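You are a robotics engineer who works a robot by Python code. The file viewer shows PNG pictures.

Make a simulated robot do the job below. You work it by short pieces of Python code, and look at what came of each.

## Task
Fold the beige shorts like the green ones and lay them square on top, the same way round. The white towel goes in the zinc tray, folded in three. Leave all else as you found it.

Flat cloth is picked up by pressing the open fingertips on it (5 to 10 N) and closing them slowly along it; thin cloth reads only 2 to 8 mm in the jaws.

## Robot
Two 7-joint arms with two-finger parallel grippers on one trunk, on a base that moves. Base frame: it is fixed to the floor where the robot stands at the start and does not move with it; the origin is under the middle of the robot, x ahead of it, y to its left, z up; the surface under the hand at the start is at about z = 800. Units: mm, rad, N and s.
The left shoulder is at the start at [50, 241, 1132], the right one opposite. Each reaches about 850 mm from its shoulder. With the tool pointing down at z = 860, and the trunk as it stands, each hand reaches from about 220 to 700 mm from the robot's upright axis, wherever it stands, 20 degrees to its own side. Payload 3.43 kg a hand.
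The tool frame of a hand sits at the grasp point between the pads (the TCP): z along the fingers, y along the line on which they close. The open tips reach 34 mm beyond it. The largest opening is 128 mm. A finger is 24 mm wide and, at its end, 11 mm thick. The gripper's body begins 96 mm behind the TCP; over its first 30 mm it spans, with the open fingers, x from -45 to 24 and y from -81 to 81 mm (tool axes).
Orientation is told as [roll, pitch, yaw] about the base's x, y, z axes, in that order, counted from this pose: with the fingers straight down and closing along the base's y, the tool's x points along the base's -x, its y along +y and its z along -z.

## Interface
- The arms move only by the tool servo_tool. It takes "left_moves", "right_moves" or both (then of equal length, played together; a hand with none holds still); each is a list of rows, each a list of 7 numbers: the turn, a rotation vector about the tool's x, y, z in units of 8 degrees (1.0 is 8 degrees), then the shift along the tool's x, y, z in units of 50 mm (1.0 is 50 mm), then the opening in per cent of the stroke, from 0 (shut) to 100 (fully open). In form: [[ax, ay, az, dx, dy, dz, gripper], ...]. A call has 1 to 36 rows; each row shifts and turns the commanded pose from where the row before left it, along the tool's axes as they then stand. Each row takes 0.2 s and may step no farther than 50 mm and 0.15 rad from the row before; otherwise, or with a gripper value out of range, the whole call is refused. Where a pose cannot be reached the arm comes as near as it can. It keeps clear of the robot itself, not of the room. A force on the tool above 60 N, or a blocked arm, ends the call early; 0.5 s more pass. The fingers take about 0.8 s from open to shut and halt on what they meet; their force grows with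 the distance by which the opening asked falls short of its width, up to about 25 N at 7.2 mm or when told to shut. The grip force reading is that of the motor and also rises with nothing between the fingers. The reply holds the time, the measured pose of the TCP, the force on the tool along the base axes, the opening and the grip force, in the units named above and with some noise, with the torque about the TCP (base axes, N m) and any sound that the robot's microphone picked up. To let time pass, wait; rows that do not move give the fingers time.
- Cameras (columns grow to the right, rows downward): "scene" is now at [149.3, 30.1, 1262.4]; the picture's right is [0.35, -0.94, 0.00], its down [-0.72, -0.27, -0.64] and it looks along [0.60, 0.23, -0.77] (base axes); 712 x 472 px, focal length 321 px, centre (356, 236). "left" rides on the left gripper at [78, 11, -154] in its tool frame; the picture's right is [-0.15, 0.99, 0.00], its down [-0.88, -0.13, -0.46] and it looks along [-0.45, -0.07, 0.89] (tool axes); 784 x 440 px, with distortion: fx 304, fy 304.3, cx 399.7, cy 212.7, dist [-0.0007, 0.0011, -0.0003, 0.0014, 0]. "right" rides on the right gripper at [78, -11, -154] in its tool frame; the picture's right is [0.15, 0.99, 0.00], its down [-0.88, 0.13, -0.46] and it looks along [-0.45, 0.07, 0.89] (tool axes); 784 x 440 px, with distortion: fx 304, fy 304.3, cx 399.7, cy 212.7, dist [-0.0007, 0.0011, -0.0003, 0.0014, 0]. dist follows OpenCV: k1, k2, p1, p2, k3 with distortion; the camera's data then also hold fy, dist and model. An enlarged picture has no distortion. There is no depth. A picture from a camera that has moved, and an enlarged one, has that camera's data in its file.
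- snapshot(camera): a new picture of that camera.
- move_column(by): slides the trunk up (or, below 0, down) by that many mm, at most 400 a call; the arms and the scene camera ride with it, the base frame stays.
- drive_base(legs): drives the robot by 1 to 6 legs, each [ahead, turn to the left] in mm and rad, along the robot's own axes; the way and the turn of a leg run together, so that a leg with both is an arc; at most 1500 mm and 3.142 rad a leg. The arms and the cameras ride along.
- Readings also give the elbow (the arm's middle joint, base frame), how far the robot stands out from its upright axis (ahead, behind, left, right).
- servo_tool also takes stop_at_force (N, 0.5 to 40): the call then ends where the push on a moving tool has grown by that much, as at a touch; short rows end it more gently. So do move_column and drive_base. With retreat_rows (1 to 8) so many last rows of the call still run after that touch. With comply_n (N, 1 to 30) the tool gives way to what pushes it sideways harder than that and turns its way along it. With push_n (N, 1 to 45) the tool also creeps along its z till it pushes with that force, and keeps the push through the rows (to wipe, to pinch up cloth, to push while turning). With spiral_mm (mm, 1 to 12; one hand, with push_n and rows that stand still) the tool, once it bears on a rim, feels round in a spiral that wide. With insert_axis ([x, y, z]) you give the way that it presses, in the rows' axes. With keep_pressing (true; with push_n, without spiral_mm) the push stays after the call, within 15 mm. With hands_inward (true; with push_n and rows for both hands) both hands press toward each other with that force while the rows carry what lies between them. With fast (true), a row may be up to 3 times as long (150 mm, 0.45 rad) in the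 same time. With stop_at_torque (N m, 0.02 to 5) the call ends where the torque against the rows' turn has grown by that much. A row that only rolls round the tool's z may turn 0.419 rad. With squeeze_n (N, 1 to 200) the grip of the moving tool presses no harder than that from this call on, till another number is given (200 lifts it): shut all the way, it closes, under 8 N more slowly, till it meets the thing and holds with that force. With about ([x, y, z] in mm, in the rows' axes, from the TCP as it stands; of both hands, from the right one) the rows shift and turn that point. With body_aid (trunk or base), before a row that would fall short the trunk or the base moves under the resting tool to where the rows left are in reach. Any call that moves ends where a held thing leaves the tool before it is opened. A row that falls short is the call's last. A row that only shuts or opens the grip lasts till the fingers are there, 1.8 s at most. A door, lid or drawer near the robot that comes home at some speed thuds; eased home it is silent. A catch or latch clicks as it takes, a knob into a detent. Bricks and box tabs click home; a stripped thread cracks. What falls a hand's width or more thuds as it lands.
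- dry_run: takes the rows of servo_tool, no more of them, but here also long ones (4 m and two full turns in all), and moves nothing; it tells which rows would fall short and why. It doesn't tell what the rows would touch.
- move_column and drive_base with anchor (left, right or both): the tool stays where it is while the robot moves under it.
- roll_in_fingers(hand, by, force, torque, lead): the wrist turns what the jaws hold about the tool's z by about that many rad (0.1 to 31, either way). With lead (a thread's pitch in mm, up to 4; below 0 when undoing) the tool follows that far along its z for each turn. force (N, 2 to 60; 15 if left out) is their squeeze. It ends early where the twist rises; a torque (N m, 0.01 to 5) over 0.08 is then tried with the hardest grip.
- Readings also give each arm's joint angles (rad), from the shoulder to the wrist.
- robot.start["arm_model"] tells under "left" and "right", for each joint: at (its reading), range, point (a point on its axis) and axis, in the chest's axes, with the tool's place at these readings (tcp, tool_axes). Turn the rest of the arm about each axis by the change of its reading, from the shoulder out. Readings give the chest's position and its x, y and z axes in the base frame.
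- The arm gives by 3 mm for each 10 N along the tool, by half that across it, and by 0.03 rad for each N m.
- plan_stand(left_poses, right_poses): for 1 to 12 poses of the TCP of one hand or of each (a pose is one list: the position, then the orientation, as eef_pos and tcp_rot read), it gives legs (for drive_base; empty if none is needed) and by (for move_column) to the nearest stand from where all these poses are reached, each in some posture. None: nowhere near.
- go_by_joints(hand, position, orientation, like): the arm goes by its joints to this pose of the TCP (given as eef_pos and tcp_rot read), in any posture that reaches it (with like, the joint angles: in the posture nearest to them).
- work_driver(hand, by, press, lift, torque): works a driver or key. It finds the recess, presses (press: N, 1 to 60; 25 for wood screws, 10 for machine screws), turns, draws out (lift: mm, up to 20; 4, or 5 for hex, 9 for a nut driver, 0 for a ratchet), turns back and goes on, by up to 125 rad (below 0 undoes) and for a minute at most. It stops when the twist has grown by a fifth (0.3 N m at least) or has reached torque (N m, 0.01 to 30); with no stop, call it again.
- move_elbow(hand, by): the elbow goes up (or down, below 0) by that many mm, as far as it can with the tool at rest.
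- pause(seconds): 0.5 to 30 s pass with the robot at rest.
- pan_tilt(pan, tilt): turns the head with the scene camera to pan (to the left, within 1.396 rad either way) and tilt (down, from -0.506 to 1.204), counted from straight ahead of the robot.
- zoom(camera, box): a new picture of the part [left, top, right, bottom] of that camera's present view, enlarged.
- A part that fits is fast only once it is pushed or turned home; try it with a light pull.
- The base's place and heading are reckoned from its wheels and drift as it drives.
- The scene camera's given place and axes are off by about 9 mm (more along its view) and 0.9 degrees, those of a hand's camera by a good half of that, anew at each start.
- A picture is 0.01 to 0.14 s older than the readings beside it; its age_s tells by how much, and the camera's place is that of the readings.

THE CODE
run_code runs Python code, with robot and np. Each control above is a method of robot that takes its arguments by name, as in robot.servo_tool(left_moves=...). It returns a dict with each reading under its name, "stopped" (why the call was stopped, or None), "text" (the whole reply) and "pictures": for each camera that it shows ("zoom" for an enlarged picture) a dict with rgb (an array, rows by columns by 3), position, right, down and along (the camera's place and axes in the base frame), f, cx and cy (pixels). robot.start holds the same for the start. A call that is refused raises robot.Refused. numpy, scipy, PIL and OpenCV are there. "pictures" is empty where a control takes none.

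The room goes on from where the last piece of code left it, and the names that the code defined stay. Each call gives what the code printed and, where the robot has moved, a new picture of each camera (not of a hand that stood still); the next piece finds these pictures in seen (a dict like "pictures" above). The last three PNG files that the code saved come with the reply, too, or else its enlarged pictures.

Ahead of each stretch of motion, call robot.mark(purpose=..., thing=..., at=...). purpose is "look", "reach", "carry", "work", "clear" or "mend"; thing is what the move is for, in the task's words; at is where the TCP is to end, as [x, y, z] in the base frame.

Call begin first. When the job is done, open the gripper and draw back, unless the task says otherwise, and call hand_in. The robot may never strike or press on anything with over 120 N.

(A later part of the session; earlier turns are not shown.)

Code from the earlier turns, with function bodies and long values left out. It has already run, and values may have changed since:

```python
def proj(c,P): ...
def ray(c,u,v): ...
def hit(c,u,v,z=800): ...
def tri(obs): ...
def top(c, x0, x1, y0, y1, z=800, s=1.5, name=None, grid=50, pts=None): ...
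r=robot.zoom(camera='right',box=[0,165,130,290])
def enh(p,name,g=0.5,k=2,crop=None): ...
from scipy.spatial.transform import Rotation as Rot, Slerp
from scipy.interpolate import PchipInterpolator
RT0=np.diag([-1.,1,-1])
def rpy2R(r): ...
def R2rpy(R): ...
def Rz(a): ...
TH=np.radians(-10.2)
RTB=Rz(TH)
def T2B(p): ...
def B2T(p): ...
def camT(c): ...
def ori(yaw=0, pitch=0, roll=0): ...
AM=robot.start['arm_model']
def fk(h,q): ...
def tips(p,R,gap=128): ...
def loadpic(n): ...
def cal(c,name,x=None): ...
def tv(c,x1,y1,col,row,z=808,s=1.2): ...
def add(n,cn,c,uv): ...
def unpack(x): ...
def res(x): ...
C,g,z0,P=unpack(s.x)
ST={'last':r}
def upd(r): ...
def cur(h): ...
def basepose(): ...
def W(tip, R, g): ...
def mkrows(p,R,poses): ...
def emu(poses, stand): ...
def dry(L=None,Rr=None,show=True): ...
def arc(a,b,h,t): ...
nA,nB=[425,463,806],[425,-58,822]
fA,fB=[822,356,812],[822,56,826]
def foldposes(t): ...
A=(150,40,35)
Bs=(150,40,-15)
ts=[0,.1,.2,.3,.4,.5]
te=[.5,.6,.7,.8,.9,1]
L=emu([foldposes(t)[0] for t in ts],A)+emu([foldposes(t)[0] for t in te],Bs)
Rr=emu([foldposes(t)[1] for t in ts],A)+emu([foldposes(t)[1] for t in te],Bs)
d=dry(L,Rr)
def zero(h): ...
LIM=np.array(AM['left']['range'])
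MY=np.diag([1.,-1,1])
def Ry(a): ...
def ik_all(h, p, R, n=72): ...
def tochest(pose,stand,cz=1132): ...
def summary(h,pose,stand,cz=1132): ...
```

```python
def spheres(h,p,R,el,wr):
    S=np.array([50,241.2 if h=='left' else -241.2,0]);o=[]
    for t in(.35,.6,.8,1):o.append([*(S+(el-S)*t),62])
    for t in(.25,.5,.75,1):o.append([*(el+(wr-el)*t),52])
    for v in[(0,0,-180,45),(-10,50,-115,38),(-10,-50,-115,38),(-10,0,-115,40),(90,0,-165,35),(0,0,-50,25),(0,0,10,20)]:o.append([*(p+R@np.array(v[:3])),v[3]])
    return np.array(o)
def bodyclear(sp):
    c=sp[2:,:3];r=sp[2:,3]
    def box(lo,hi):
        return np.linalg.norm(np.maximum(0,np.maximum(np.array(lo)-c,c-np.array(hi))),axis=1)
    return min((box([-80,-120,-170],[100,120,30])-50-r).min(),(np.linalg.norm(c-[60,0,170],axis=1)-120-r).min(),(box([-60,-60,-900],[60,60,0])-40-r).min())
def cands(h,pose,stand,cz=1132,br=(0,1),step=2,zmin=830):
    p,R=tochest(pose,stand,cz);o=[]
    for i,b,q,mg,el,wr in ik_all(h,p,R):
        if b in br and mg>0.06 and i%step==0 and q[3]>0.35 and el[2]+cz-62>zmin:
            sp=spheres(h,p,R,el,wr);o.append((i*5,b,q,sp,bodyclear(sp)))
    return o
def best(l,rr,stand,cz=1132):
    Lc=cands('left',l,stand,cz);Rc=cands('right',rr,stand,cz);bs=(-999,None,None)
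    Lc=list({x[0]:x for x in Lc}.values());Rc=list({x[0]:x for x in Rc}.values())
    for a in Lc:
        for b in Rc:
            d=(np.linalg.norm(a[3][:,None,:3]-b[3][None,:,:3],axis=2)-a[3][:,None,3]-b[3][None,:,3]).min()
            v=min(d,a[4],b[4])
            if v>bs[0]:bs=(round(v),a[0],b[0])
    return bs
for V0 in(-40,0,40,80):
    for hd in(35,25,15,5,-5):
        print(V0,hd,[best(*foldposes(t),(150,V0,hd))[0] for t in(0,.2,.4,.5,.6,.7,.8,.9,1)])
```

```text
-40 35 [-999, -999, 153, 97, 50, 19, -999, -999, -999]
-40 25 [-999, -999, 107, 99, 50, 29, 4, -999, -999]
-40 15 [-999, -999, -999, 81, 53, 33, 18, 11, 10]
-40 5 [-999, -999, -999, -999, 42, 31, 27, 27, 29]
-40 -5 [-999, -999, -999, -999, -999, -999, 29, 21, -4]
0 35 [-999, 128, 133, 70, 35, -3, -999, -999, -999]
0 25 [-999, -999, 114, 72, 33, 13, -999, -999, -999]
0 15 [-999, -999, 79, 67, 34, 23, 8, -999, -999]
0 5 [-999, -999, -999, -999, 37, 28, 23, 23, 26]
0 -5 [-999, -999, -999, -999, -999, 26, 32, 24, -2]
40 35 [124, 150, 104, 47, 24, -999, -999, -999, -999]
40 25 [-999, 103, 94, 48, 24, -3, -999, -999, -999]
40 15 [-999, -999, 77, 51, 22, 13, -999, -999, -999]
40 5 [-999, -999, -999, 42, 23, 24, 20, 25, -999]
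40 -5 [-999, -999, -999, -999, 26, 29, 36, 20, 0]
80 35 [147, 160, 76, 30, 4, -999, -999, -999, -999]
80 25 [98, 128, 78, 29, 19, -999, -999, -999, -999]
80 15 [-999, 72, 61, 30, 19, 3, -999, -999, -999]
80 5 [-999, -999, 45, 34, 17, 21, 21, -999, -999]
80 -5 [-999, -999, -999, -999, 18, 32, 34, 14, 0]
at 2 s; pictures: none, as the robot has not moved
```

```python
def fp(t,nr=0,npi=0,ny=0,fr=25,fpi=28,lead=0):
    tf=min(1,t+lead*np.sin(np.pi*t))
    return W(arc(nA,nB,200,t),ori(ny*t,npi*t,nr*t),0),W(arc(fA,fB,112,tf),ori(20*(1-tf),fpi,fr*tf),0)
for stn in[(150,40,0),(150,20,0),(150,40,-8),(150,20,-8)]:
  for kw in[dict(),dict(nr=-10),dict(npi=-10),dict(fr=35,lead=.1),dict(nr=10,fr=35,lead=.1),dict(fr=35,fpi=20,lead=.1)]:
    print(stn,kw,[best(*fp(t,**kw),stn) for t in(.5,.6,.7,.8,.9,1)])
```

```text
(150, 40, 0) {} [(-999, None, None), (11, np.int64(80), np.int64(30)), (2, np.int64(80), np.int64(10)), (0, np.int64(80), np.int64(0)), (0, np.int64(70), np.int64(30)), (0, np.int64(60), np.int64(40))]
(150, 40, 0) {'nr': -10} [(-999, None, None), (10, np.int64(150), np.int64(150)), (1, np.int64(160), np.int64(150)), (0, np.int64(70), np.int64(0)), (0, np.int64(60), np.int64(10)), (0, np.int64(50), np.int64(20))]
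(150, 40, 0) {'npi': -10} [(-999, None, None), (33, np.int64(160), np.int64(150)), (28, np.int64(170), np.int64(150)), (29, np.int64(70), np.int64(30)), (32, np.int64(150), np.int64(140)), (36, np.int64(60), np.int64(60))]
(150, 40, 0) {'fr': 35, 'lead': 0.1} [(23, np.int64(80), np.int64(20)), (11, np.int64(80), np.int64(0)), (2, np.int64(80), np.int64(0)), (0, np.int64(80), np.int64(0)), (0, np.int64(70), np.int64(10)), (0, np.int64(60), np.int64(20))]
(150, 40, 0) {'nr': 10, 'fr': 35, 'lead': 0.1} [(17, np.int64(90), np.int64(20)), (10, np.int64(160), np.int64(140)), (1, np.int64(170), np.int64(140)), (0, np.int64(90), np.int64(0)), (0, np.int64(80), np.int64(30)), (1, np.int64(70), np.int64(40))]
(150, 40, 0) {'fr': 35, 'fpi': 20, 'lead': 0.1} [(23, np.int64(80), np.int64(30)), (11, np.int64(80), np.int64(0)), (2, np.int64(80), np.int64(0)), (0, np.int64(80), np.int64(0)), (0, np.int64(70), np.int64(20)), (0, np.int64(60), np.int64(30))]
(150, 20, 0) {} [(-999, None, None), (11, np.int64(80), np.int64(40)), (2, np.int64(80), np.int64(20)), (0, np.int64(80), np.int64(10)), (0, np.int64(70), np.int64(30)), (0, np.int64(60), np.int64(30))]
(150, 20, 0) {'nr': -10} [(-999, None, None), (10, np.int64(140), np.int64(140)), (1, np.int64(160), np.int64(150)), (0, np.int64(170), np.int64(140)), (0, np.int64(60), np.int64(10)), (0, np.int64(50), np.int64(20))]
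(150, 20, 0) {'npi': -10} [(-999, None, None), (33, np.int64(150), np.int64(140)), (28, np.int64(170), np.int64(150)), (29, np.int64(70), np.int64(30)), (32, np.int64(160), np.int64(140)), (36, np.int64(60), np.int64(60))]
(150, 20, 0) {'fr': 35, 'lead': 0.1} [(32, np.int64(130), np.int64(150)), (11, np.int64(80), np.int64(10)), (2, np.int64(80), np.int64(0)), (0, np.int64(80), np.int64(0)), (0, np.int64(70), np.int64(0)), (0, np.int64(60), np.int64(20))]
(150, 20, 0) {'nr': 10, 'fr': 35, 'lead': 0.1} [(24, np.int64(90), np.int64(30)), (10, np.int64(150), np.int64(150)), (1, np.int64(170), np.int64(140)), (0, np.int64(90), np.int64(0)), (0, np.int64(80), np.int64(20)), (0, np.int64(70), np.int64(30))]
(150, 20, 0) {'fr': 35, 'fpi': 20, 'lead': 0.1} [(-999, None, None), (11, np.int64(80), np.int64(10)), (2, np.int64(80), np.int64(0)), (0, np.int64(80), np.int64(0)), (0, np.int64(70), np.int64(20)), (0, np.int64(60), np.int64(30))]
(150, 40, -8) {} [(-999, None, None), (-999, None, None), (-1, np.int64(80), np.int64(40)), (5, np.int64(80), np.int64(20)), (10, np.int64(160), np.int64(140)), (12, np.int64(60), np.int64(50))]
(150, 40, -8) {'nr': -10} [(-999, None, None), (-999, None, None), (-5, np.int64(160), np.int64(140)), (1, np.int64(170), np.int64(150)), (6, np.int64(60), np.int64(30)), (7, np.int64(160), np.int64(140))]
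(150, 40, -8) {'npi': -10} [(-999, None, None), (-999, None, None), (25, np.int64(80), np.int64(40)), (33, np.int64(170), np.int64(130)), (42, np.int64(70), np.int64(90)), (38, np.int64(160), np.int64(80))]
(150, 40, -8) {'fr': 35, 'lead': 0.1} [(-999, None, None), (-1, np.int64(140), np.int64(150)), (-1, np.int64(80), np.int64(10)), (5, np.int64(80), np.int64(10)), (10, np.int64(160), np.int64(140)), (12, np.int64(60), np.int64(40))]
(150, 40, -8) {'nr': 10, 'fr': 35, 'lead': 0.1} [(-999, None, None), (1, np.int64(90), np.int64(30)), (2, np.int64(90), np.int64(10)), (9, np.int64(80), np.int64(10)), (14, np.int64(160), np.int64(140)), (17, np.int64(70), np.int64(60))]
(150, 40, -8) {'fr': 35, 'fpi': 20, 'lead': 0.1} [(-999, None, None), (-999, None, None), (-1, np.int64(80), np.int64(20)), (5, np.int64(80), np.int64(10)), (10, np.int64(160), np.int64(140)), (12, np.int64(60), np.int64(50))]
(150, 20, -8) {} [(-999, None, None), (-999, None, None), (-4, np.int64(160), np.int64(120)), (2, np.int64(170), np.int64(150)), (7, np.int64(170), np.int64(140)), (9, np.int64(160), np.int64(140))]
(150, 20, -8) {'nr': -10} [(-999, None, None), (-999, None, None), (-8, np.int64(150), np.int64(120)), (-2, np.int64(170), np.int64(150)), (3, np.int64(60), np.int64(30)), (4, np.int64(160), np.int64(140))]
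(150, 20, -8) {'npi': -10} [(-999, None, None), (-999, None, None), (22, np.int64(160), np.int64(120)), (30, np.int64(170), np.int64(140)), (39, np.int64(160), np.int64(110)), (39, np.int64(160), np.int64(80))]
(150, 20, -8) {'fr': 35, 'lead': 0.1} [(-999, None, None), (-3, np.int64(80), np.int64(40)), (-4, np.int64(160), np.int64(150)), (2, np.int64(170), np.int64(140)), (7, np.int64(170), np.int64(140)), (9, np.int64(160), np.int64(140))]
(150, 20, -8) {'nr': 10, 'fr': 35, 'lead': 0.1} [(-999, None, None), (-1, np.int64(90), np.int64(40)), (-1, np.int64(160), np.int64(150)), (6, np.int64(80), np.int64(10)), (12, np.int64(80), np.int64(40)), (14, np.int64(70), np.int64(50))]
(150, 20, -8) {'fr': 35, 'fpi': 20, 'lead': 0.1} [(-999, None, None), (-999, None, None), (-4, np.int64(160), np.int64(140)), (2, np.int64(170), np.int64(140)), (7, np.int64(170), np.int64(140)), (9, np.int64(160), np.int64(130))]
at 2 s; pictures: none, as the robot has not moved
```

```python
def brief(r):
    upd(r)
    s=f"t={r['clock']} stopped={r['stopped']} base={np.round(basepose(),1).tolist()} chestz={r['chest position'][2]}"
    for h in('left','right'):
        p,R=cur(h);s+=f"\n {h}: tip={B2T(p+34*R[:,2]).round(1).tolist()} z_axis={B2T(R[:,2]).round(2).tolist()} F={r[h+'_contact_force']} gap={r[h+'_finger_gap']} gf={r[h+'_gripper_force']} q={r[h+'_joint angles']} elbow={B2T(r[h+'_elbow']).round().tolist()}"
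    ex=[l for l in r['text'].split('\n') if not l.startswith(('clock','left_','right_','trunk travel','robot x','stands out','chest','head pan'))]
    print(s,*ex,sep='\n');return r
def mark(purpose,thing,pose): robot.mark(purpose=purpose,thing=thing,at=[float(round(v)) for v in (pose[0] if isinstance(pose,tuple) else pose)])
mark('reach','beige shorts',W(nA,ori(),50))
r=brief(robot.drive_base(legs=[[164,float(np.radians(23))]]))
r=brief(robot.pan_tilt(pan=0.0,tilt=0.95))
```

```text
t=7.3 stopped=stopped in leg 1: the robot was blocked (the scanner: something stands in the base's way); the commanded pose is now the measured one base=[119.9, 38.1, 28.4] chestz=1131.9
 left: tip=[332.8, 611.8, 953.1] z_axis=[0.0, 0.0, -1.0] F=[0.5, 0.3, 0.6] gap=128.0 gf=0.0 q=[-0.607, 2.224, 0.482, 1.625, 2.094, -1.337, 0.34] elbow=[45.0, 549.0, 1283.0]
 right: tip=[529.1, 200.6, 1025.8] z_axis=[0.0, 0.0, -1.0] F=[-0.1, -0.3, -2.3] gap=128.0 gf=0.0 q=[2.255, 0.302, -1.948, 1.571, -0.918, 1.459, -2.037] elbow=[522.0, -99.0, 1317.0]
stops so far: 1
stopped in leg 1: the robot was blocked (the scanner: something stands in the base's way); the commanded pose is now the measured one
t=8.7 stopped=None base=[119.9, 38.1, 28.4] chestz=1131.9
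 left: tip=[332.8, 611.8, 953.1] z_axis=[0.0, 0.0, -1.0] F=[0.7, 0.4, 0.3] gap=128.0 gf=0.0 q=[-0.607, 2.224, 0.482, 1.625, 2.094, -1.337, 0.34] elbow=[45.0, 549.0, 1282.0]
 right: tip=[529.1, 200.6, 1025.8] z_axis=[0.0, 0.0, -1.0] F=[0.0, -0.3, -2.3] gap=128.0 gf=0.1 q=[2.255, 0.302, -1.948, 1.571, -0.918, 1.459, -2.037] elbow=[522.0, -99.0, 1317.0]
stops so far: 1
at 9 s; pictures: scene, right, left
```

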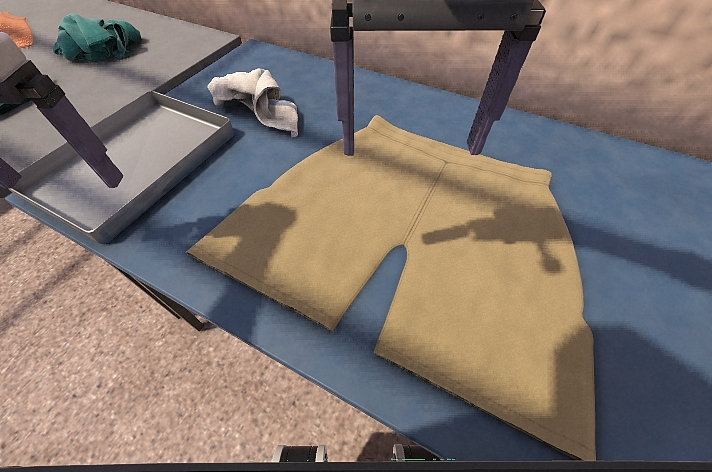

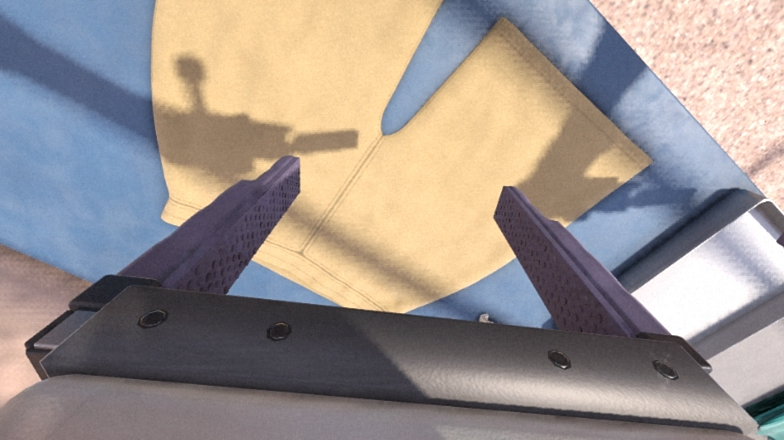

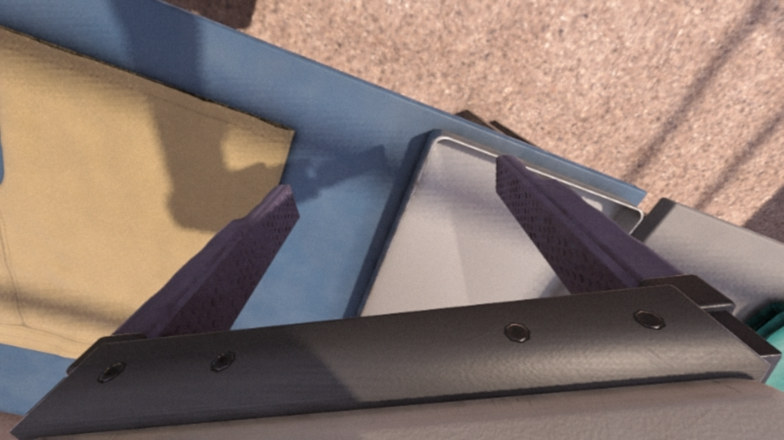

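```python
S2=seen['scene'];print({a:b for a,b in S2.items() if a!='rgb'});print(r['text'])
z=robot.zoom(camera='scene',box=[230,370,500,472])['pictures']['zoom'];enh(z,'b.png',g=0.7,k=1.5)
top(camT(cal(S2,'scene')),280,1080,-250,950,z=807,name='a.png',s=1.2,pts=[B2T(p) for p in P])
for zz in(0,100,300,800,1000):print(zz,B2T(hit(cal(S2,'scene'),300,446,zz)).round(),B2T(hit(cal(S2,'scene'),415,446,zz)).round())
```

```text
{'position': array([ 266.4,   66.5, 1256.5]), 'right': array([ 0.311, -0.95 ,  0.   ]), 'down': array([-0.773, -0.254, -0.581]), 'along': array([ 0.552,  0.181, -0.814]), 'f': 321.2, 'cx': 356.0, 'cy': 236.0, 'age_s': 0.092}
clock: 8.7
left_eef_pos: [435.9, 543.2, 987.1]
left_tcp_rot: [0.0, 0.0, 0.318]
left_contact_force: [0.7, 0.4, 0.3]
left_wrist_torque: [-0.08, 0.05, -0.11]
left_finger_gap: 128.0
left_gripper_force: 0.0
left_joint angles: [-0.607, 2.224, 0.482, 1.625, 2.094, -1.337, 0.34]
left_elbow: [141.0, 532.0, 1282.0]
right_eef_pos: [556.3, 103.7, 1059.8]
right_tcp_rot: [0.0, 0.0, 0.316]
right_contact_force: [0.0, -0.3, -2.3]
right_wrist_torque: [0.07, -0.11, 0.12]
right_finger_gap: 128.0
right_gripper_force: 0.1
right_joint angles: [2.255, 0.302, -1.948, 1.571, -0.918, 1.459, -2.037]
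right_elbow: [496.0, -190.0, 1317.0]
trunk travel left (down, up): [-303.0, 98.0]
robot x, y, heading: [124.8, 16.3, 0.317]
stands out: [500.0, 280.0, 550.0, 380.0]
chest position: [123.8, 19.7, 1131.9]
chest axes: [[0.9502, 0.3118, 0.0], [-0.3118, 0.9502, 0.0], [0.0, 0.0, 1.0]]
head pan, tilt: [0.0, 0.951]
stops so far: 1
0 [200. 304.   0.] [379. -30.   0.]
100 [204. 290. 100.] [368. -18. 100.]
300 [211. 260. 300.] [347.   5. 300.]
800 [228. 185. 800.] [293.  62. 800.]
1000 [ 235.  155. 1000.] [ 272.   85. 1000.]
at 9 s; pictures: b.png, a.png
```

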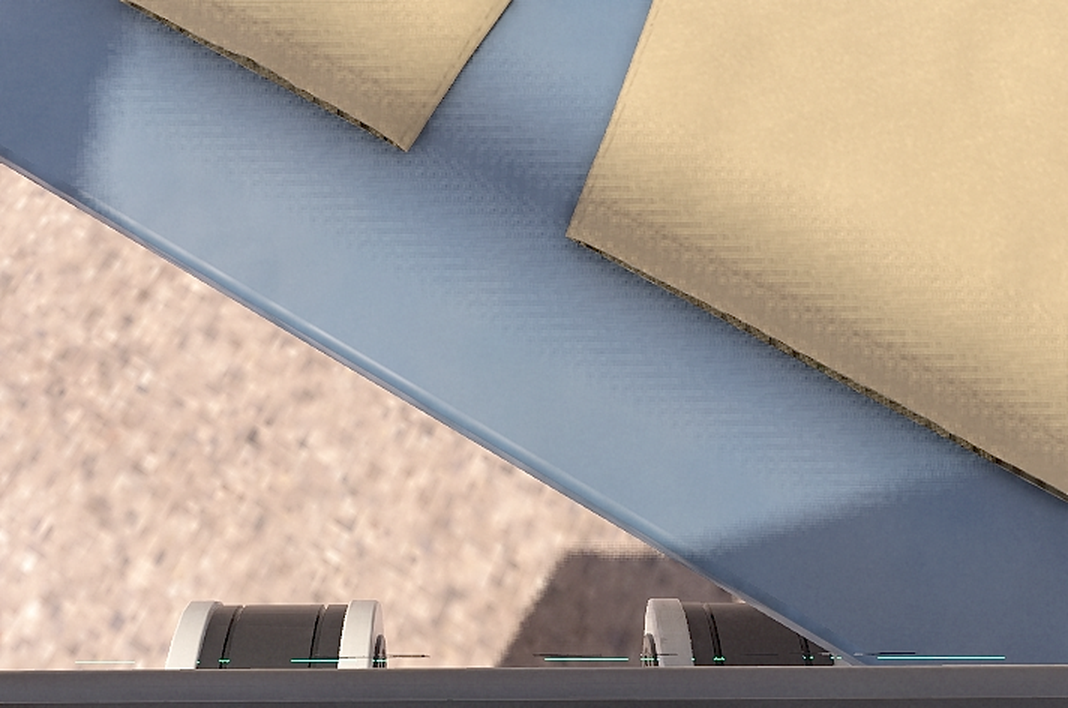

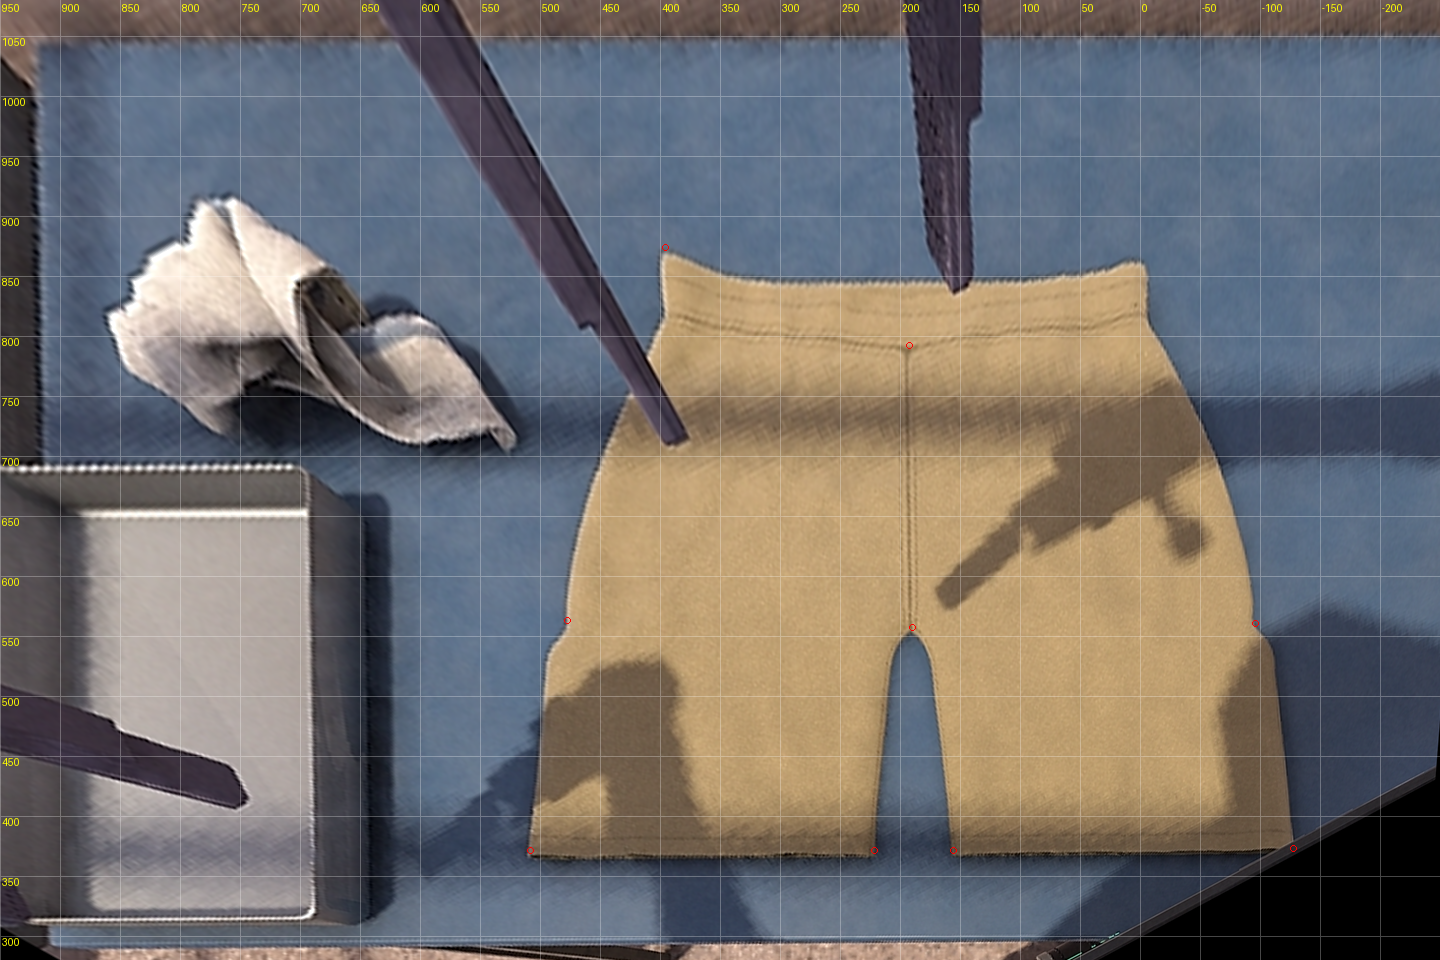

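```python
A=basepose();Bs=(A[0],A[1],-6)
nA,nB=[420,464,806],[420,-56,822];fA,fB=[815,358,813],[815,56,828]
def foldposes(t):
    tf=min(1,t+0.06*np.sin(np.pi*t))
    return W(arc(nA,nB,200,t),ori(0,-8,15*t),0),W(arc(fA,fB,112,tf),ori(22*(1-tf),37-3*tf,28*tf),0)
for t,stn in [(t,A) for t in(0,.2,.4,.5,.6,.7)]+[(t,Bs) for t in (.6,.7,.8,.9,1)]:
    l,rr=foldposes(t);print(t,round(stn[2]),best(l,rr,stn),'L',summary('left',l,stn),'| R',summary('right',rr,stn))
    for h,pp,b in(('left',l,0),('right',rr,1)):
        print('   ',[x[2].round(2).tolist() for x in ik_all(h,*tochest(pp,stn)) if x[0]==22 and x[1]==b])
ts=[0,.1,.2,.3,.4,.5,.6];te=[.6,.7,.8,.9,1]
dry(None,emu([foldposes(t)[1] for t in ts],A)+emu([foldposes(t)[1] for t in te],Bs));
```

```text
0 28 (96, np.int64(70), np.int64(100)) L b0:65-135 b1:65-135 | R b0:0-140 b1:45-140
    [[1.76, 0.67, -2.03, 1.6, 1.77, -1.36, 0.36]]
    [[1.49, -0.12, -1.96, 0.52, -1.82, 0.88, -2.15]]
0.2 28 (134, np.int64(140), np.int64(90)) L b0:80-140 b1:80-140 | R b0:0-145,350-355 b1:40-145,350-350
    [[2.0, 0.6, -1.96, 1.71, 1.93, -1.55, 0.52]]
    [[1.69, 0.15, -1.92, 0.97, -1.84, 0.97, -1.91]]
0.4 28 (130, np.int64(140), np.int64(140)) L b0:90-165 b1:90-165 | R b0:0-140,340-355 b1:30-140,340-340
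    [[2.07, 0.32, -1.72, 1.71, 2.07, -1.7, 0.86]]
    [[1.84, 0.49, -1.96, 1.4, -1.86, 0.96, -1.72]]
0.5 28 (75, np.int64(150), np.int64(130)) L b0:95-165 b1:95-185 | R b0:0-135,335-355 b1:25-135
    [[2.05, 0.1, -1.61, 1.64, 2.1, -1.74, 1.03]]
    [[1.9, 0.65, -2.01, 1.56, -1.88, 0.92, -1.65]]
0.6 28 (52, np.int64(140), np.int64(130)) L b0:95-160 b1:95-170 | R b0:0-130,335-355 b1:25-130 b2:120-125 b3:120-125
    [[2.03, -0.14, -1.55, 1.51, 2.09, -1.75, 1.17]]
    [[1.93, 0.79, -2.08, 1.67, -1.92, 0.86, -1.6]]
0.7 28 (-999, None, None) L  | R b0:0-125,330-355 b1:20-125 b2:120-135 b3:120-135
    [[1.99, -0.38, -1.55, 1.34, 2.05, -1.75, 1.24]]
    [[1.94, 0.9, -2.14, 1.75, -1.99, 0.79, -1.54]]
0.6 -6 (53, np.int64(160), np.int64(130)) L b0:90-160 b1:90-165 | R b0:30-150 b1:30-150
    [[2.15, 0.51, -1.7, 2.04, 2.24, -1.65, 1.59]]
    [[1.7, -0.21, -1.87, 0.73, -1.46, 0.79, -2.27]]
0.7 -6 (44, np.int64(90), np.int64(90)) L b0:85-160 b1:85-180 | R b0:15-150 b1:20-150
    [[2.03, 0.25, -1.67, 1.88, 2.17, -1.63, 1.69]]
    [[1.69, -0.08, -1.89, 0.9, -1.51, 0.72, -2.18]]
0.8 -6 (33, np.int64(90), np.int64(110)) L b0:85-160 b1:85-170 | R b0:5-145 b1:15-145
    [[1.93, 0.04, -1.7, 1.71, 2.09, -1.6, 1.73]]
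    [[1.66, 0.01, -1.92, 0.98, -1.55, 0.65, -2.11]]
0.9 -6 (13, np.int64(80), np.int64(90)) L b0:80-155 b1:80-155 | R b0:0-145 b1:15-145
    [[1.83, -0.12, -1.78, 1.56, 2.01, -1.55, 1.72]]
    [[1.61, 0.05, -1.94, 1.01, -1.59, 0.58, -2.05]]
1 -6 (-8, np.int64(130), np.int64(60)) L b0:75-135 b1:75-135 | R b0:0-145,355-355 b1:10-145
    [[1.72, -0.2, -1.88, 1.47, 1.94, -1.49, 1.71]]
    [[1.56, 0.06, -1.97, 1.01, -1.64, 0.51, -1.99]]
every row is in reach
at 9 s; pictures: scene
```

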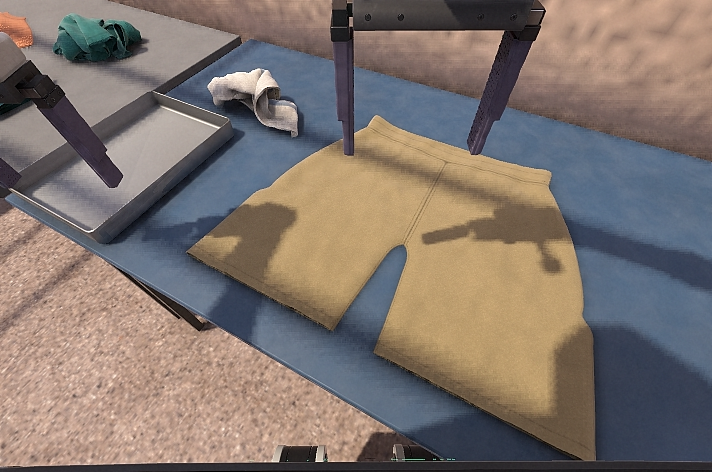

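```python
def fkT(h,q,stand=None,cz=None):
    stand=stand or basepose();cz=cz or ST['last']['chest position'][2]
    p,R,pts=fk(h,q);M=Rz(np.radians(stand[2]));o=np.array([stand[0],stand[1],cz])
    return o+M@(p+34*R[:,2]),M@R,o+M@pts[3]
preL=W(np.array(nA)+[0,0,85],ori(0,-8,0),50)
c=[x for x in ik_all('left',*tochest(preL,A)) if x[1]==0 and x[0]==22][0];qL=c[2];print(qL,c[3])
q0=np.array(ST['last']['left_joint angles'])
for t in np.linspace(0,1,9):
    p,R,e=fkT('left',q0+(qL-q0)*t);print(p.round(),R[:,2].round(2),e.round())
```

```text
[ 1.943  0.676 -2.019  1.613  1.904 -1.49   0.34 ] 0.5168971572441858
[335. 609. 953.] [ 0.  0. -1.] [  46.  546. 1283.]
[261. 660. 953.] [ 0.08 -0.04 -1.  ] [ -30.  545. 1261.]
[222. 662. 917.] [ 0.16 -0.15 -0.98] [ -78.  546. 1211.]
[233. 627. 870.] [ 0.24 -0.3  -0.92] [ -87.  552. 1151.]
[281. 570. 838.] [ 0.25 -0.44 -0.86] [ -58.  564. 1101.]
[338. 506. 830.] [ 0.18 -0.52 -0.84] [  -1.  576. 1078.]
[382. 454. 839.] [ 0.05 -0.49 -0.87] [  69.  581. 1091.]
[408. 436. 857.] [-0.07 -0.31 -0.95] [ 132.  573. 1141.]
[420. 464. 891.] [-0.14 -0.   -0.99] [ 174.  546. 1216.]
at 9 s; pictures: none, as the robot has not moved
```

```python
for zt in(930,960,990):
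  preL=W([420,490,zt],ori(0,-8,0),50)
  for sw in(20,22,24,26):
    cc=[x for x in ik_all('left',*tochest(preL,A)) if x[1]==0 and x[0]==sw]
    if not cc: continue
    qL=cc[0][2];zs=[];dv=[]
    for t in np.linspace(0,1,17):
        p,R,e=fkT('left',q0+(qL-q0)*t);zs.append(p[2]-75*abs(R[2,1]));dv.append(np.linalg.norm(p-((1-t)*np.array([333,612,953])+t*np.array([420,490,zt]))))
    print(zt,sw*5,qL.round(2),round(min(zs)),round(max(dv)))
```

```text
930 100 [ 1.87  0.73 -1.8   1.54  1.83 -1.68  0.28] 812 174
930 110 [ 2.02  0.69 -2.03  1.54  1.95 -1.57  0.25] 806 167
930 120 [ 2.15  0.63 -2.23  1.54  2.08 -1.46  0.19] 798 158
930 130 [ 2.25  0.55 -2.42  1.54  2.22 -1.35  0.12] 791 148
960 100 [ 1.93  0.72 -1.8   1.51  1.87 -1.73  0.27] 827 172
960 110 [ 2.07  0.68 -2.02  1.51  2.   -1.62  0.23] 819 166
960 120 [ 2.2   0.62 -2.23  1.51  2.12 -1.51  0.17] 811 157
960 130 [ 2.3   0.54 -2.41  1.51  2.25 -1.41  0.1 ] 804 148
990 100 [ 1.99  0.7  -1.8   1.47  1.91 -1.78  0.26] 838 172
990 110 [ 2.13  0.66 -2.02  1.47  2.03 -1.67  0.21] 831 165
990 120 [ 2.25  0.6  -2.22  1.47  2.16 -1.57  0.15] 823 157
990 130 [ 2.35  0.53 -2.41  1.47  2.29 -1.48  0.08] 815 149
at 9 s; pictures: none, as the robot has not moved
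```

```python
preL=W([420,475,930],ori(0,-8,0),50)
qL=[x for x in ik_all('left',*tochest(preL,A)) if x[1]==0 and x[0]==20][0][2]
mark('reach','beige shorts',preL)
try:
    r=brief(robot.go_by_joints(hand='left',position=preL[0].tolist(),orientation=R2rpy(preL[1]).tolist(),like=qL.tolist()))
except robot.Refused as e: print('refused',e)
```

```text
t=13.7 stopped=None base=[119.9, 38.1, 28.4] chestz=1130.9
 left: tip=[419.8, 474.9, 930.8] z_axis=[-0.14, 0.0, -0.99] F=[0.1, 0.0, 1.4] gap=128.0 gf=0.0 q=[1.829, 0.719, -1.73, 1.574, 1.808, -1.714, 0.353] elbow=[168.0, 558.0, 1191.0]
 right: tip=[529.2, 200.5, 1025.8] z_axis=[0.0, 0.0, -1.0] F=[0.4, -2.6, -2.2] gap=128.0 gf=0.0 q=[2.257, 0.3, -1.948, 1.569, -0.916, 1.463, -2.039] elbow=[522.0, -99.0, 1316.0]
stops so far: 1
at 14 s; pictures: scene, left
```

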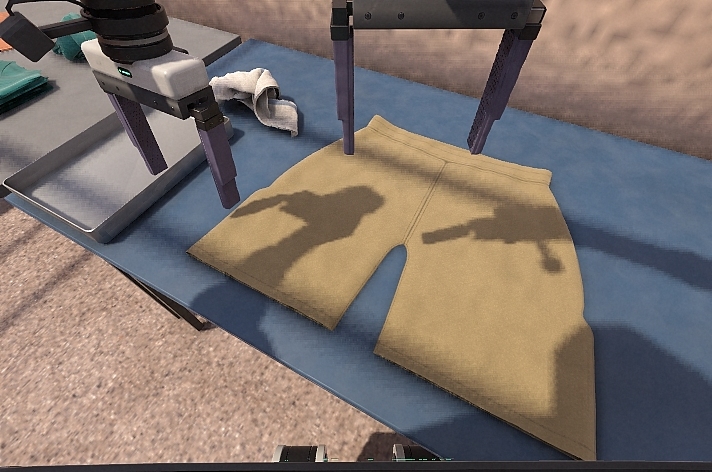

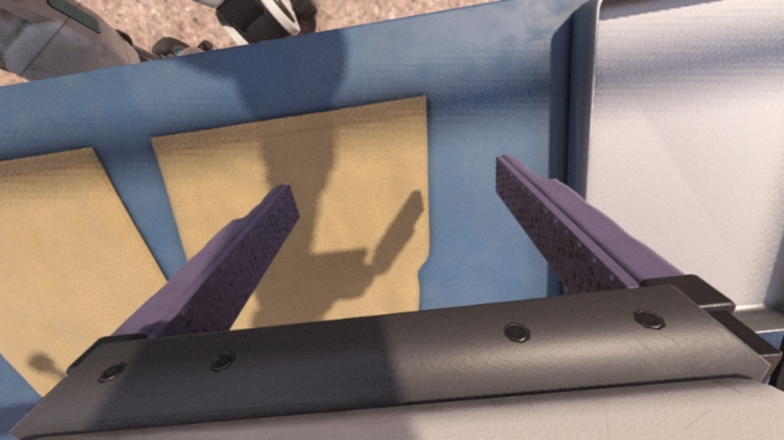

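```python
ts=[0,.1,.2,.3,.4,.5,.6];te=[.6,.7,.8,.85,.9,.95,1]
for hd in(-6,-12,0):
    Bs=(A[0],A[1],hd)
    dry(emu([foldposes(t)[0] for t in ts],A)+emu([foldposes(t)[0] for t in te],Bs),emu([foldposes(t)[1] for t in ts],A)+emu([foldposes(t)[1] for t in te],Bs));
top(camT(cal(seen['left'],'left')),280,600,300,700,z=807,name='a.png',s=2,pts=[nA,[420,489],[420,500],[420,439]])
z=robot.zoom(camera='left',box=[0,0,400,120])
```

```text
every row is in reach
right hand would fall short: row 8, 9 (row 8: the arm would meet the robot's body; short by 22.0 mm and 0.035 rad; another posture of the arm reaches the last pose; with body_aid the robot looks for a place from which the rows are in reach)
left hand would fall short: row 14 (row 14: the arm would meet the robot's body; short by 8.0 mm and 0.0 rad; another posture of the arm reaches the last pose; with body_aid the robot looks for a place from which the rows are in reach)
at 14 s; pictures: scene, a.png
```

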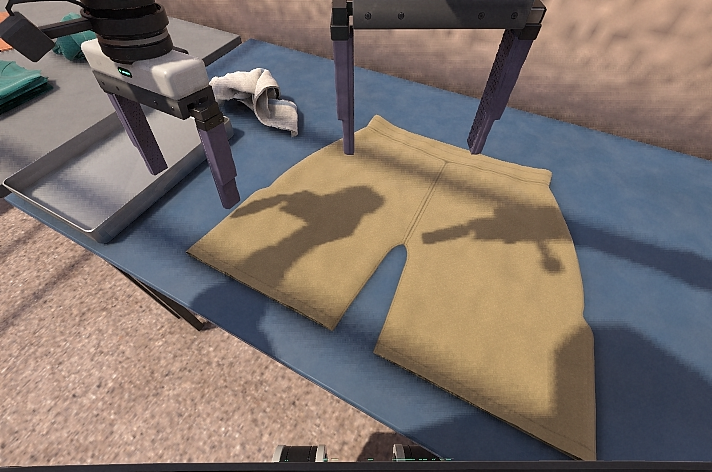

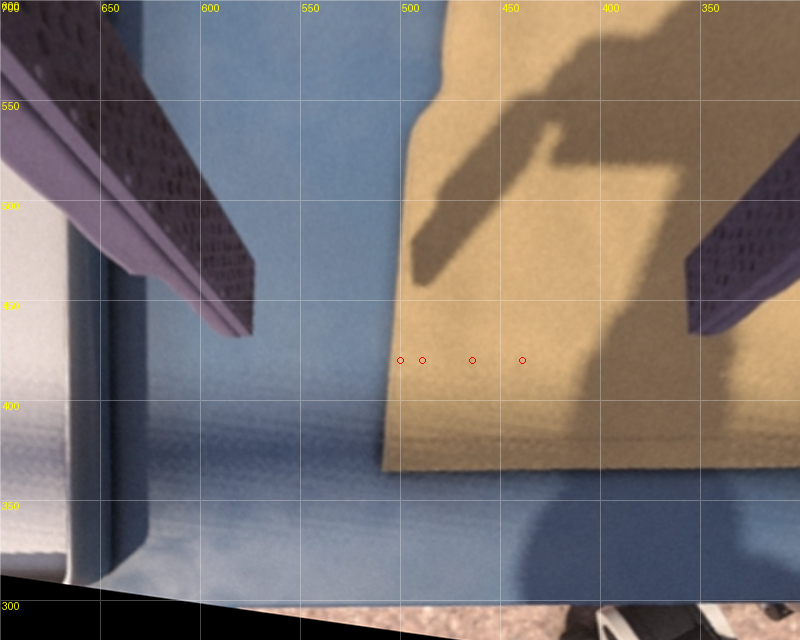

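```python
from scipy.interpolate import CubicSpline
GR={'left':128.,'right':128.}
def curve(h,wps,start=None):
    p,R=cur(h) if start is None else start[:2]
    Ps=[p+34*R[:,2]]+[w[0]+34*w[1][:,2] for w in wps];Rs=[R]+[w[1] for w in wps];Gs=[GR[h] if start is None else start[2]]+[w[2] for w in wps]
    d=[max(np.linalg.norm(Ps[i+1]-Ps[i]),300*Rot.from_matrix(Rs[i].T@Rs[i+1]).magnitude(),1e-3) for i in range(len(wps))]
    return Ps,Rs,Gs,np.array(d)
def plan(L=None,Rr=None,step=40,ease=True,nmin=2):
    # waypoints of the two hands are passed at the same moments when their counts agree
    H={h:curve(h,w) for h,w in(('left',L),('right',Rr)) if w}
    same=len({len(v[3]) for v in H.values()})==1
    dm=np.max([v[3] for v in H.values()],0) if same else None
    tot=dm.sum() if same else max(v[3].sum() for v in H.values())
    n=max(nmin,int(np.ceil(tot/step*(1.25 if ease else 1))))
    while True:
        u=np.arange(1,n+1)/n
        if ease: u=u-0.6*np.sin(2*np.pi*u)/(2*np.pi)*0.45
        out={};ok=True
        for h,(Ps,Rs,Gs,d) in H.items():
            d=dm if same else d;s=np.r_[0,np.cumsum(d)]/d.sum();s[-1]=1;uu=np.clip(u,0,1)
            Pp=PchipInterpolator(s,Ps)(uu);Rq=Slerp(s,Rot.from_matrix(Rs))(uu).as_matrix();G=np.interp(uu,s,Gs)
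            out[h]=[(p-34*R[:,2],R,g) for p,R,g in zip(Pp,Rq,G)]
            rw=np.array(mkrows(*cur(h),out[h]))
            if np.linalg.norm(rw[:,3:6],axis=1).max()>.98 or np.linalg.norm(rw[:,:3],axis=1).max()*np.radians(8)>.147: ok=False
        if ok: return out
        n+=1
def run(out,check=True,**kw):
    n=len(next(iter(out.values())))
    rows={h+'_moves':mkrows(*cur(h),v) for h,v in out.items()}
    if check:
        k=int(np.ceil(n/36));idx=sorted(set(list(range(k-1,n,k))+[n-1]))[-36:]
        d=robot.dry_run(**{h+'_moves':mkrows(*cur(h),[v[i] for i in idx]) for h,v in out.items()})
        if 'every row is in reach' not in d['text']: print('NOT RUN:',d['text']);return None
    for i in range(0,n,36):
        r=robot.servo_tool(**{k:v[i:i+36] for k,v in rows.items()},**kw);upd(r)
        if r['stopped']: break
    for h,v in out.items(): GR[h]=v[-1][2]
    return brief(r)
def go(L=None,Rr=None,step=40,ease=True,check=True,**kw): return run(plan(L,Rr,step,ease),check,**kw)
oN=ori(0,-8,0);oF=ori(22,37,0)
mark('reach','beige shorts',W(fA,oF,50))
r=go([W([417,466,865],oN,50),W([416,464,820],oN,50)],[W([790,345,885],oF,50),W([813,357,830],oF,50)])
```

```text
t=16.8 stopped=None base=[119.9, 38.1, 28.4] chestz=1132.6
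 left: tip=[415.9, 464.0, 819.2] z_axis=[-0.14, -0.0, -0.99] F=[-0.6, 0.6, 1.2] gap=50.0 gf=0.0 q=[1.642, 0.714, -1.817, 1.618, 1.674, -1.501, 0.387] elbow=[176.0, 560.0, 1145.0]
 right: tip=[813.1, 357.0, 830.3] z_axis=[0.55, 0.23, -0.8] F=[0.1, -1.6, -1.0] gap=50.0 gf=0.0 q=[1.595, -0.113, -2.182, 0.604, -1.6, 0.836, -2.108] elbow=[522.0, 44.0, 1129.0]
left joints allow a turn about the tool's z of: [3.316, -2.618]
right joints allow a turn about the tool's z of: [5.061, -0.873]
stops so far: 1
at 17 s; pictures: scene, right, left
```

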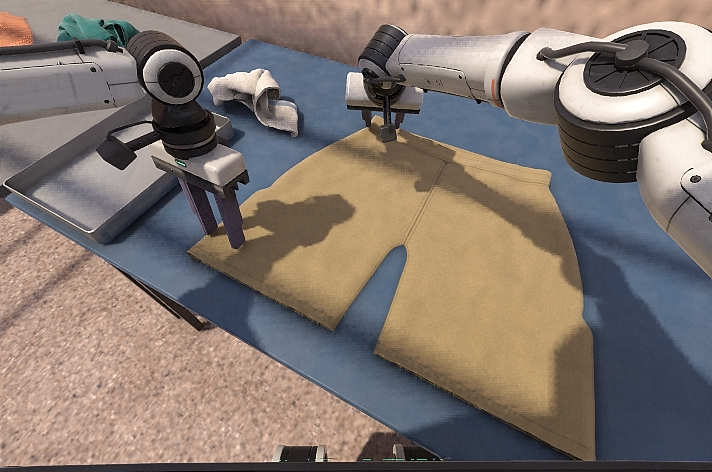

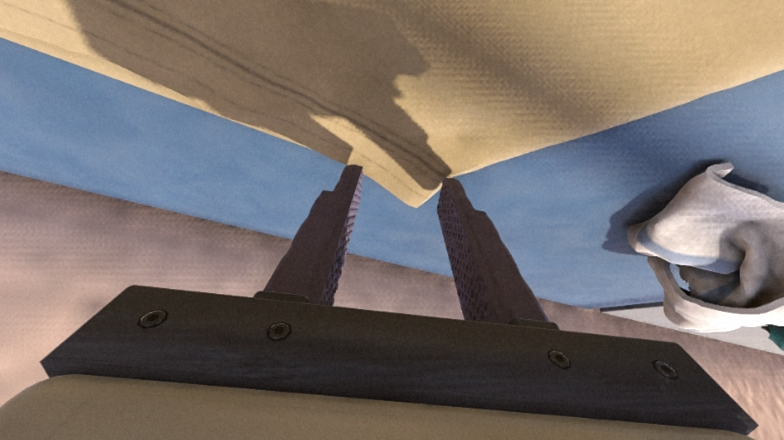

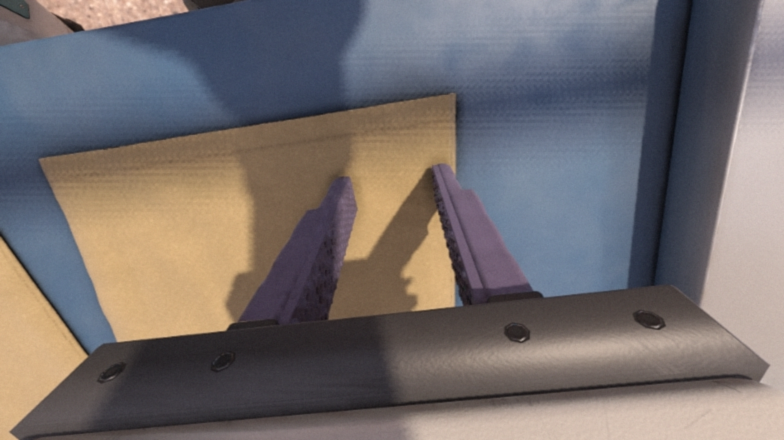

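```python
def pinch(h,push=8,still=9,nclose=9,shift=None,to=0,**kw):
    p,R=cur(h);g0=GR[h];rows=[]
    for i in range(still):
        d=R.T@T2B(shift)/50/3 if (shift is not None and i<3) else np.zeros(3)
        rows.append([0,0,0,*map(float,d),g0/1.28])
    rows+=[[0,0,0,0,0,0,float(g/1.28)] for g in np.linspace(g0,14,nclose+1)[1:]]+[[0,0,0,0,0,0,to]]*3
    r=robot.servo_tool(**{h+'_moves':rows},push_n=push,insert_axis=[float(v) for v in R.T@[0,0,-1]],**kw);GR[h]=to*1.28
    return brief(r)
mark('reach','beige shorts',W([416,464,804],oN,0))
r=pinch('left')
z=robot.zoom(camera='left',box=[280,80,520,260])
```

```text
t=26.1 stopped=None base=[119.9, 38.1, 28.4] chestz=1132.6
 left: tip=[417.4, 462.6, 804.2] z_axis=[-0.13, 0.0, -0.99] F=[0.8, -1.6, 8.2] gap=8.0 gf=9.6 q=[1.609, 0.71, -1.817, 1.616, 1.644, -1.473, 0.389] elbow=[177.0, 560.0, 1137.0]
 right: tip=[813.4, 356.6, 830.5] z_axis=[0.56, 0.23, -0.8] F=[0.4, -1.7, -1.2] gap=50.0 gf=0.0 q=[1.595, -0.113, -2.183, 0.604, -1.602, 0.834, -2.107] elbow=[522.0, 44.0, 1129.0]
left joints allow a turn about the tool's z of: [3.316, -2.618]
stops so far: 1
at 26 s; pictures: scene, left, 039_zoom.png
```

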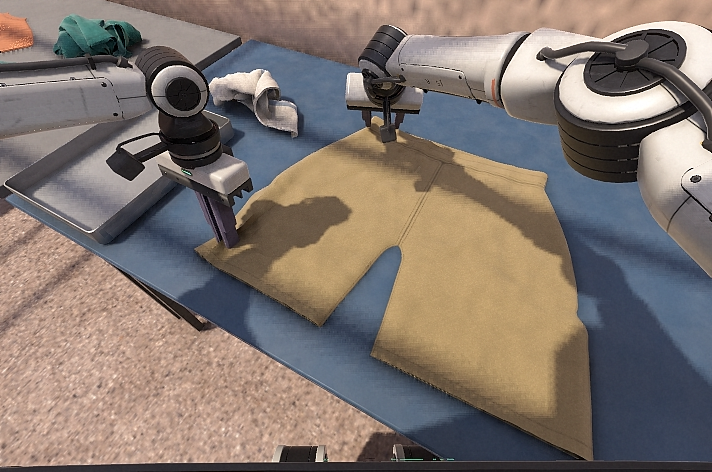

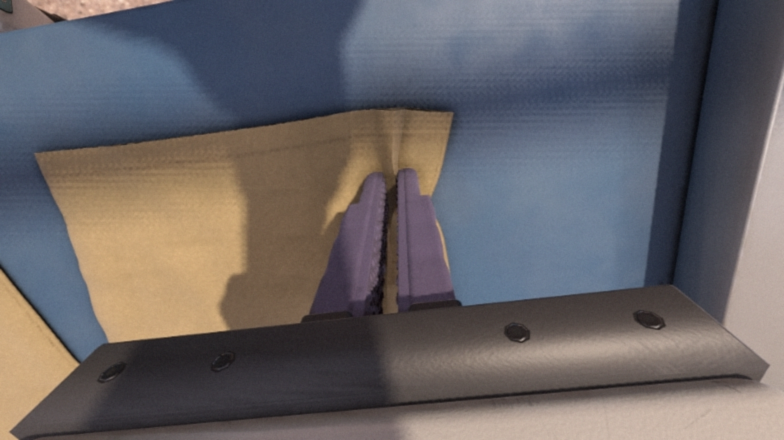

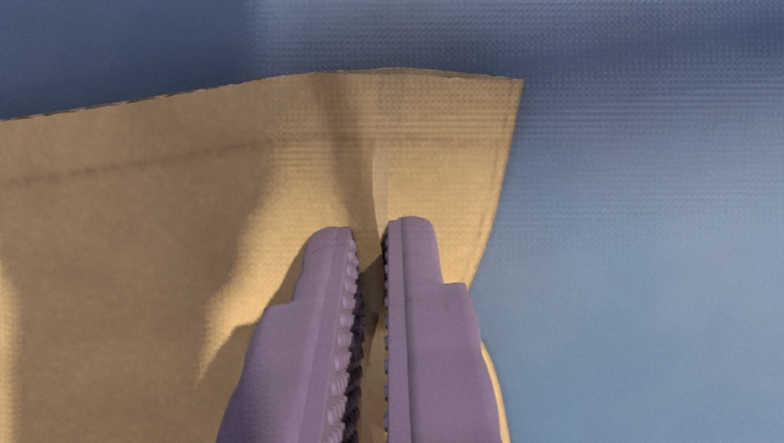

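```python
def snap(c): return cal(robot.snapshot(camera=c)['pictures'][c],c)
def zm(c,box): return cal(robot.zoom(camera=c,box=box)['pictures']['zoom'],c)
top(camT(snap('scene')),280,950,-200,600,z=807,name='a.png',s=1.4,pts=[B2T(p) for p in P])
top(camT(snap('right')),700,950,200,500,z=807,name='b.png',s=3,pts=[[812,361],[800,390],[824,332]])
```

```text
at 26 s; pictures: a.png, b.png
```

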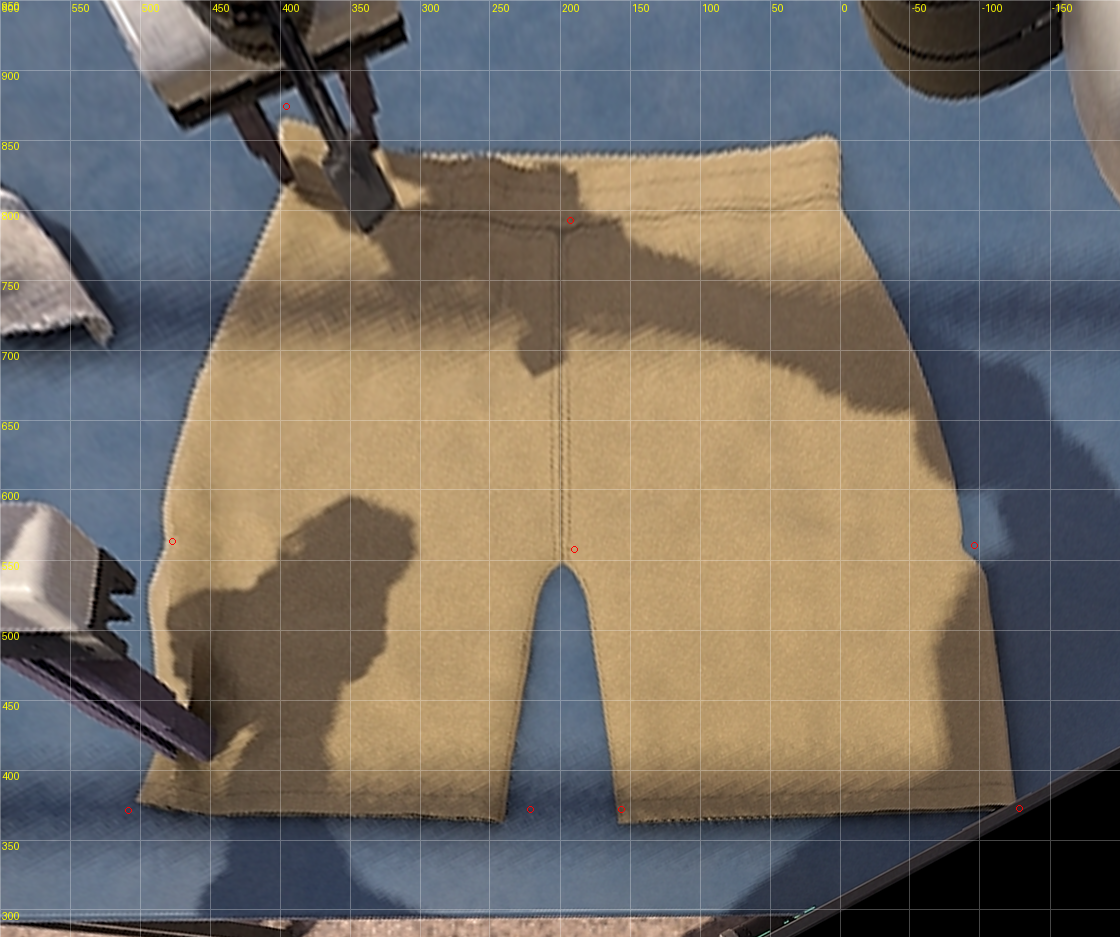

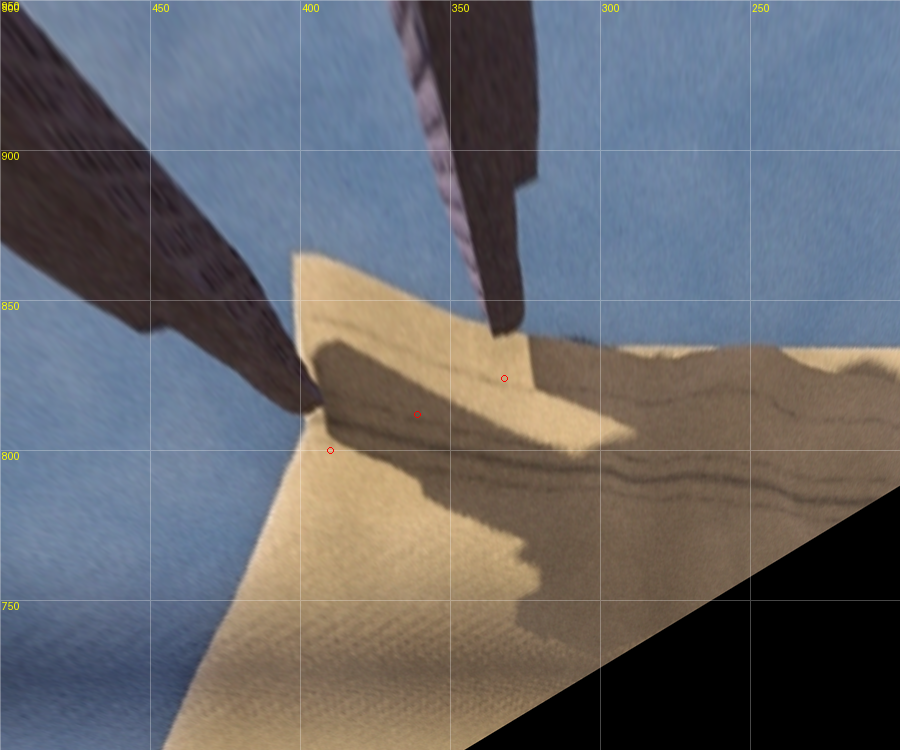

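```python
mark('reach','beige shorts',W([817,366,811],oF,0))
r=pinch('right',still=7,nclose=8,shift=[4,9,-11])
z=robot.zoom(camera='right',box=[280,80,520,260])
```

```text
t=32.3 stopped=None base=[119.9, 38.1, 28.4] chestz=1132.6
 left: tip=[417.0, 462.8, 804.2] z_axis=[-0.13, 0.0, -0.99] F=[1.8, -1.7, 6.2] gap=7.8 gf=9.2 q=[1.607, 0.71, -1.817, 1.614, 1.642, -1.471, 0.389] elbow=[177.0, 560.0, 1137.0]
 right: tip=[817.8, 368.3, 810.1] z_axis=[0.56, 0.23, -0.79] F=[-1.1, -0.6, 8.7] gap=4.3 gf=25.0 q=[1.475, -0.22, -2.154, 0.342, -1.574, 0.815, -2.248] elbow=[498.0, 68.0, 1093.0]
right joints allow a turn about the tool's z of: [5.236, -0.698]
stops so far: 1
at 32 s; pictures: scene, right, 044_zoom.png
```

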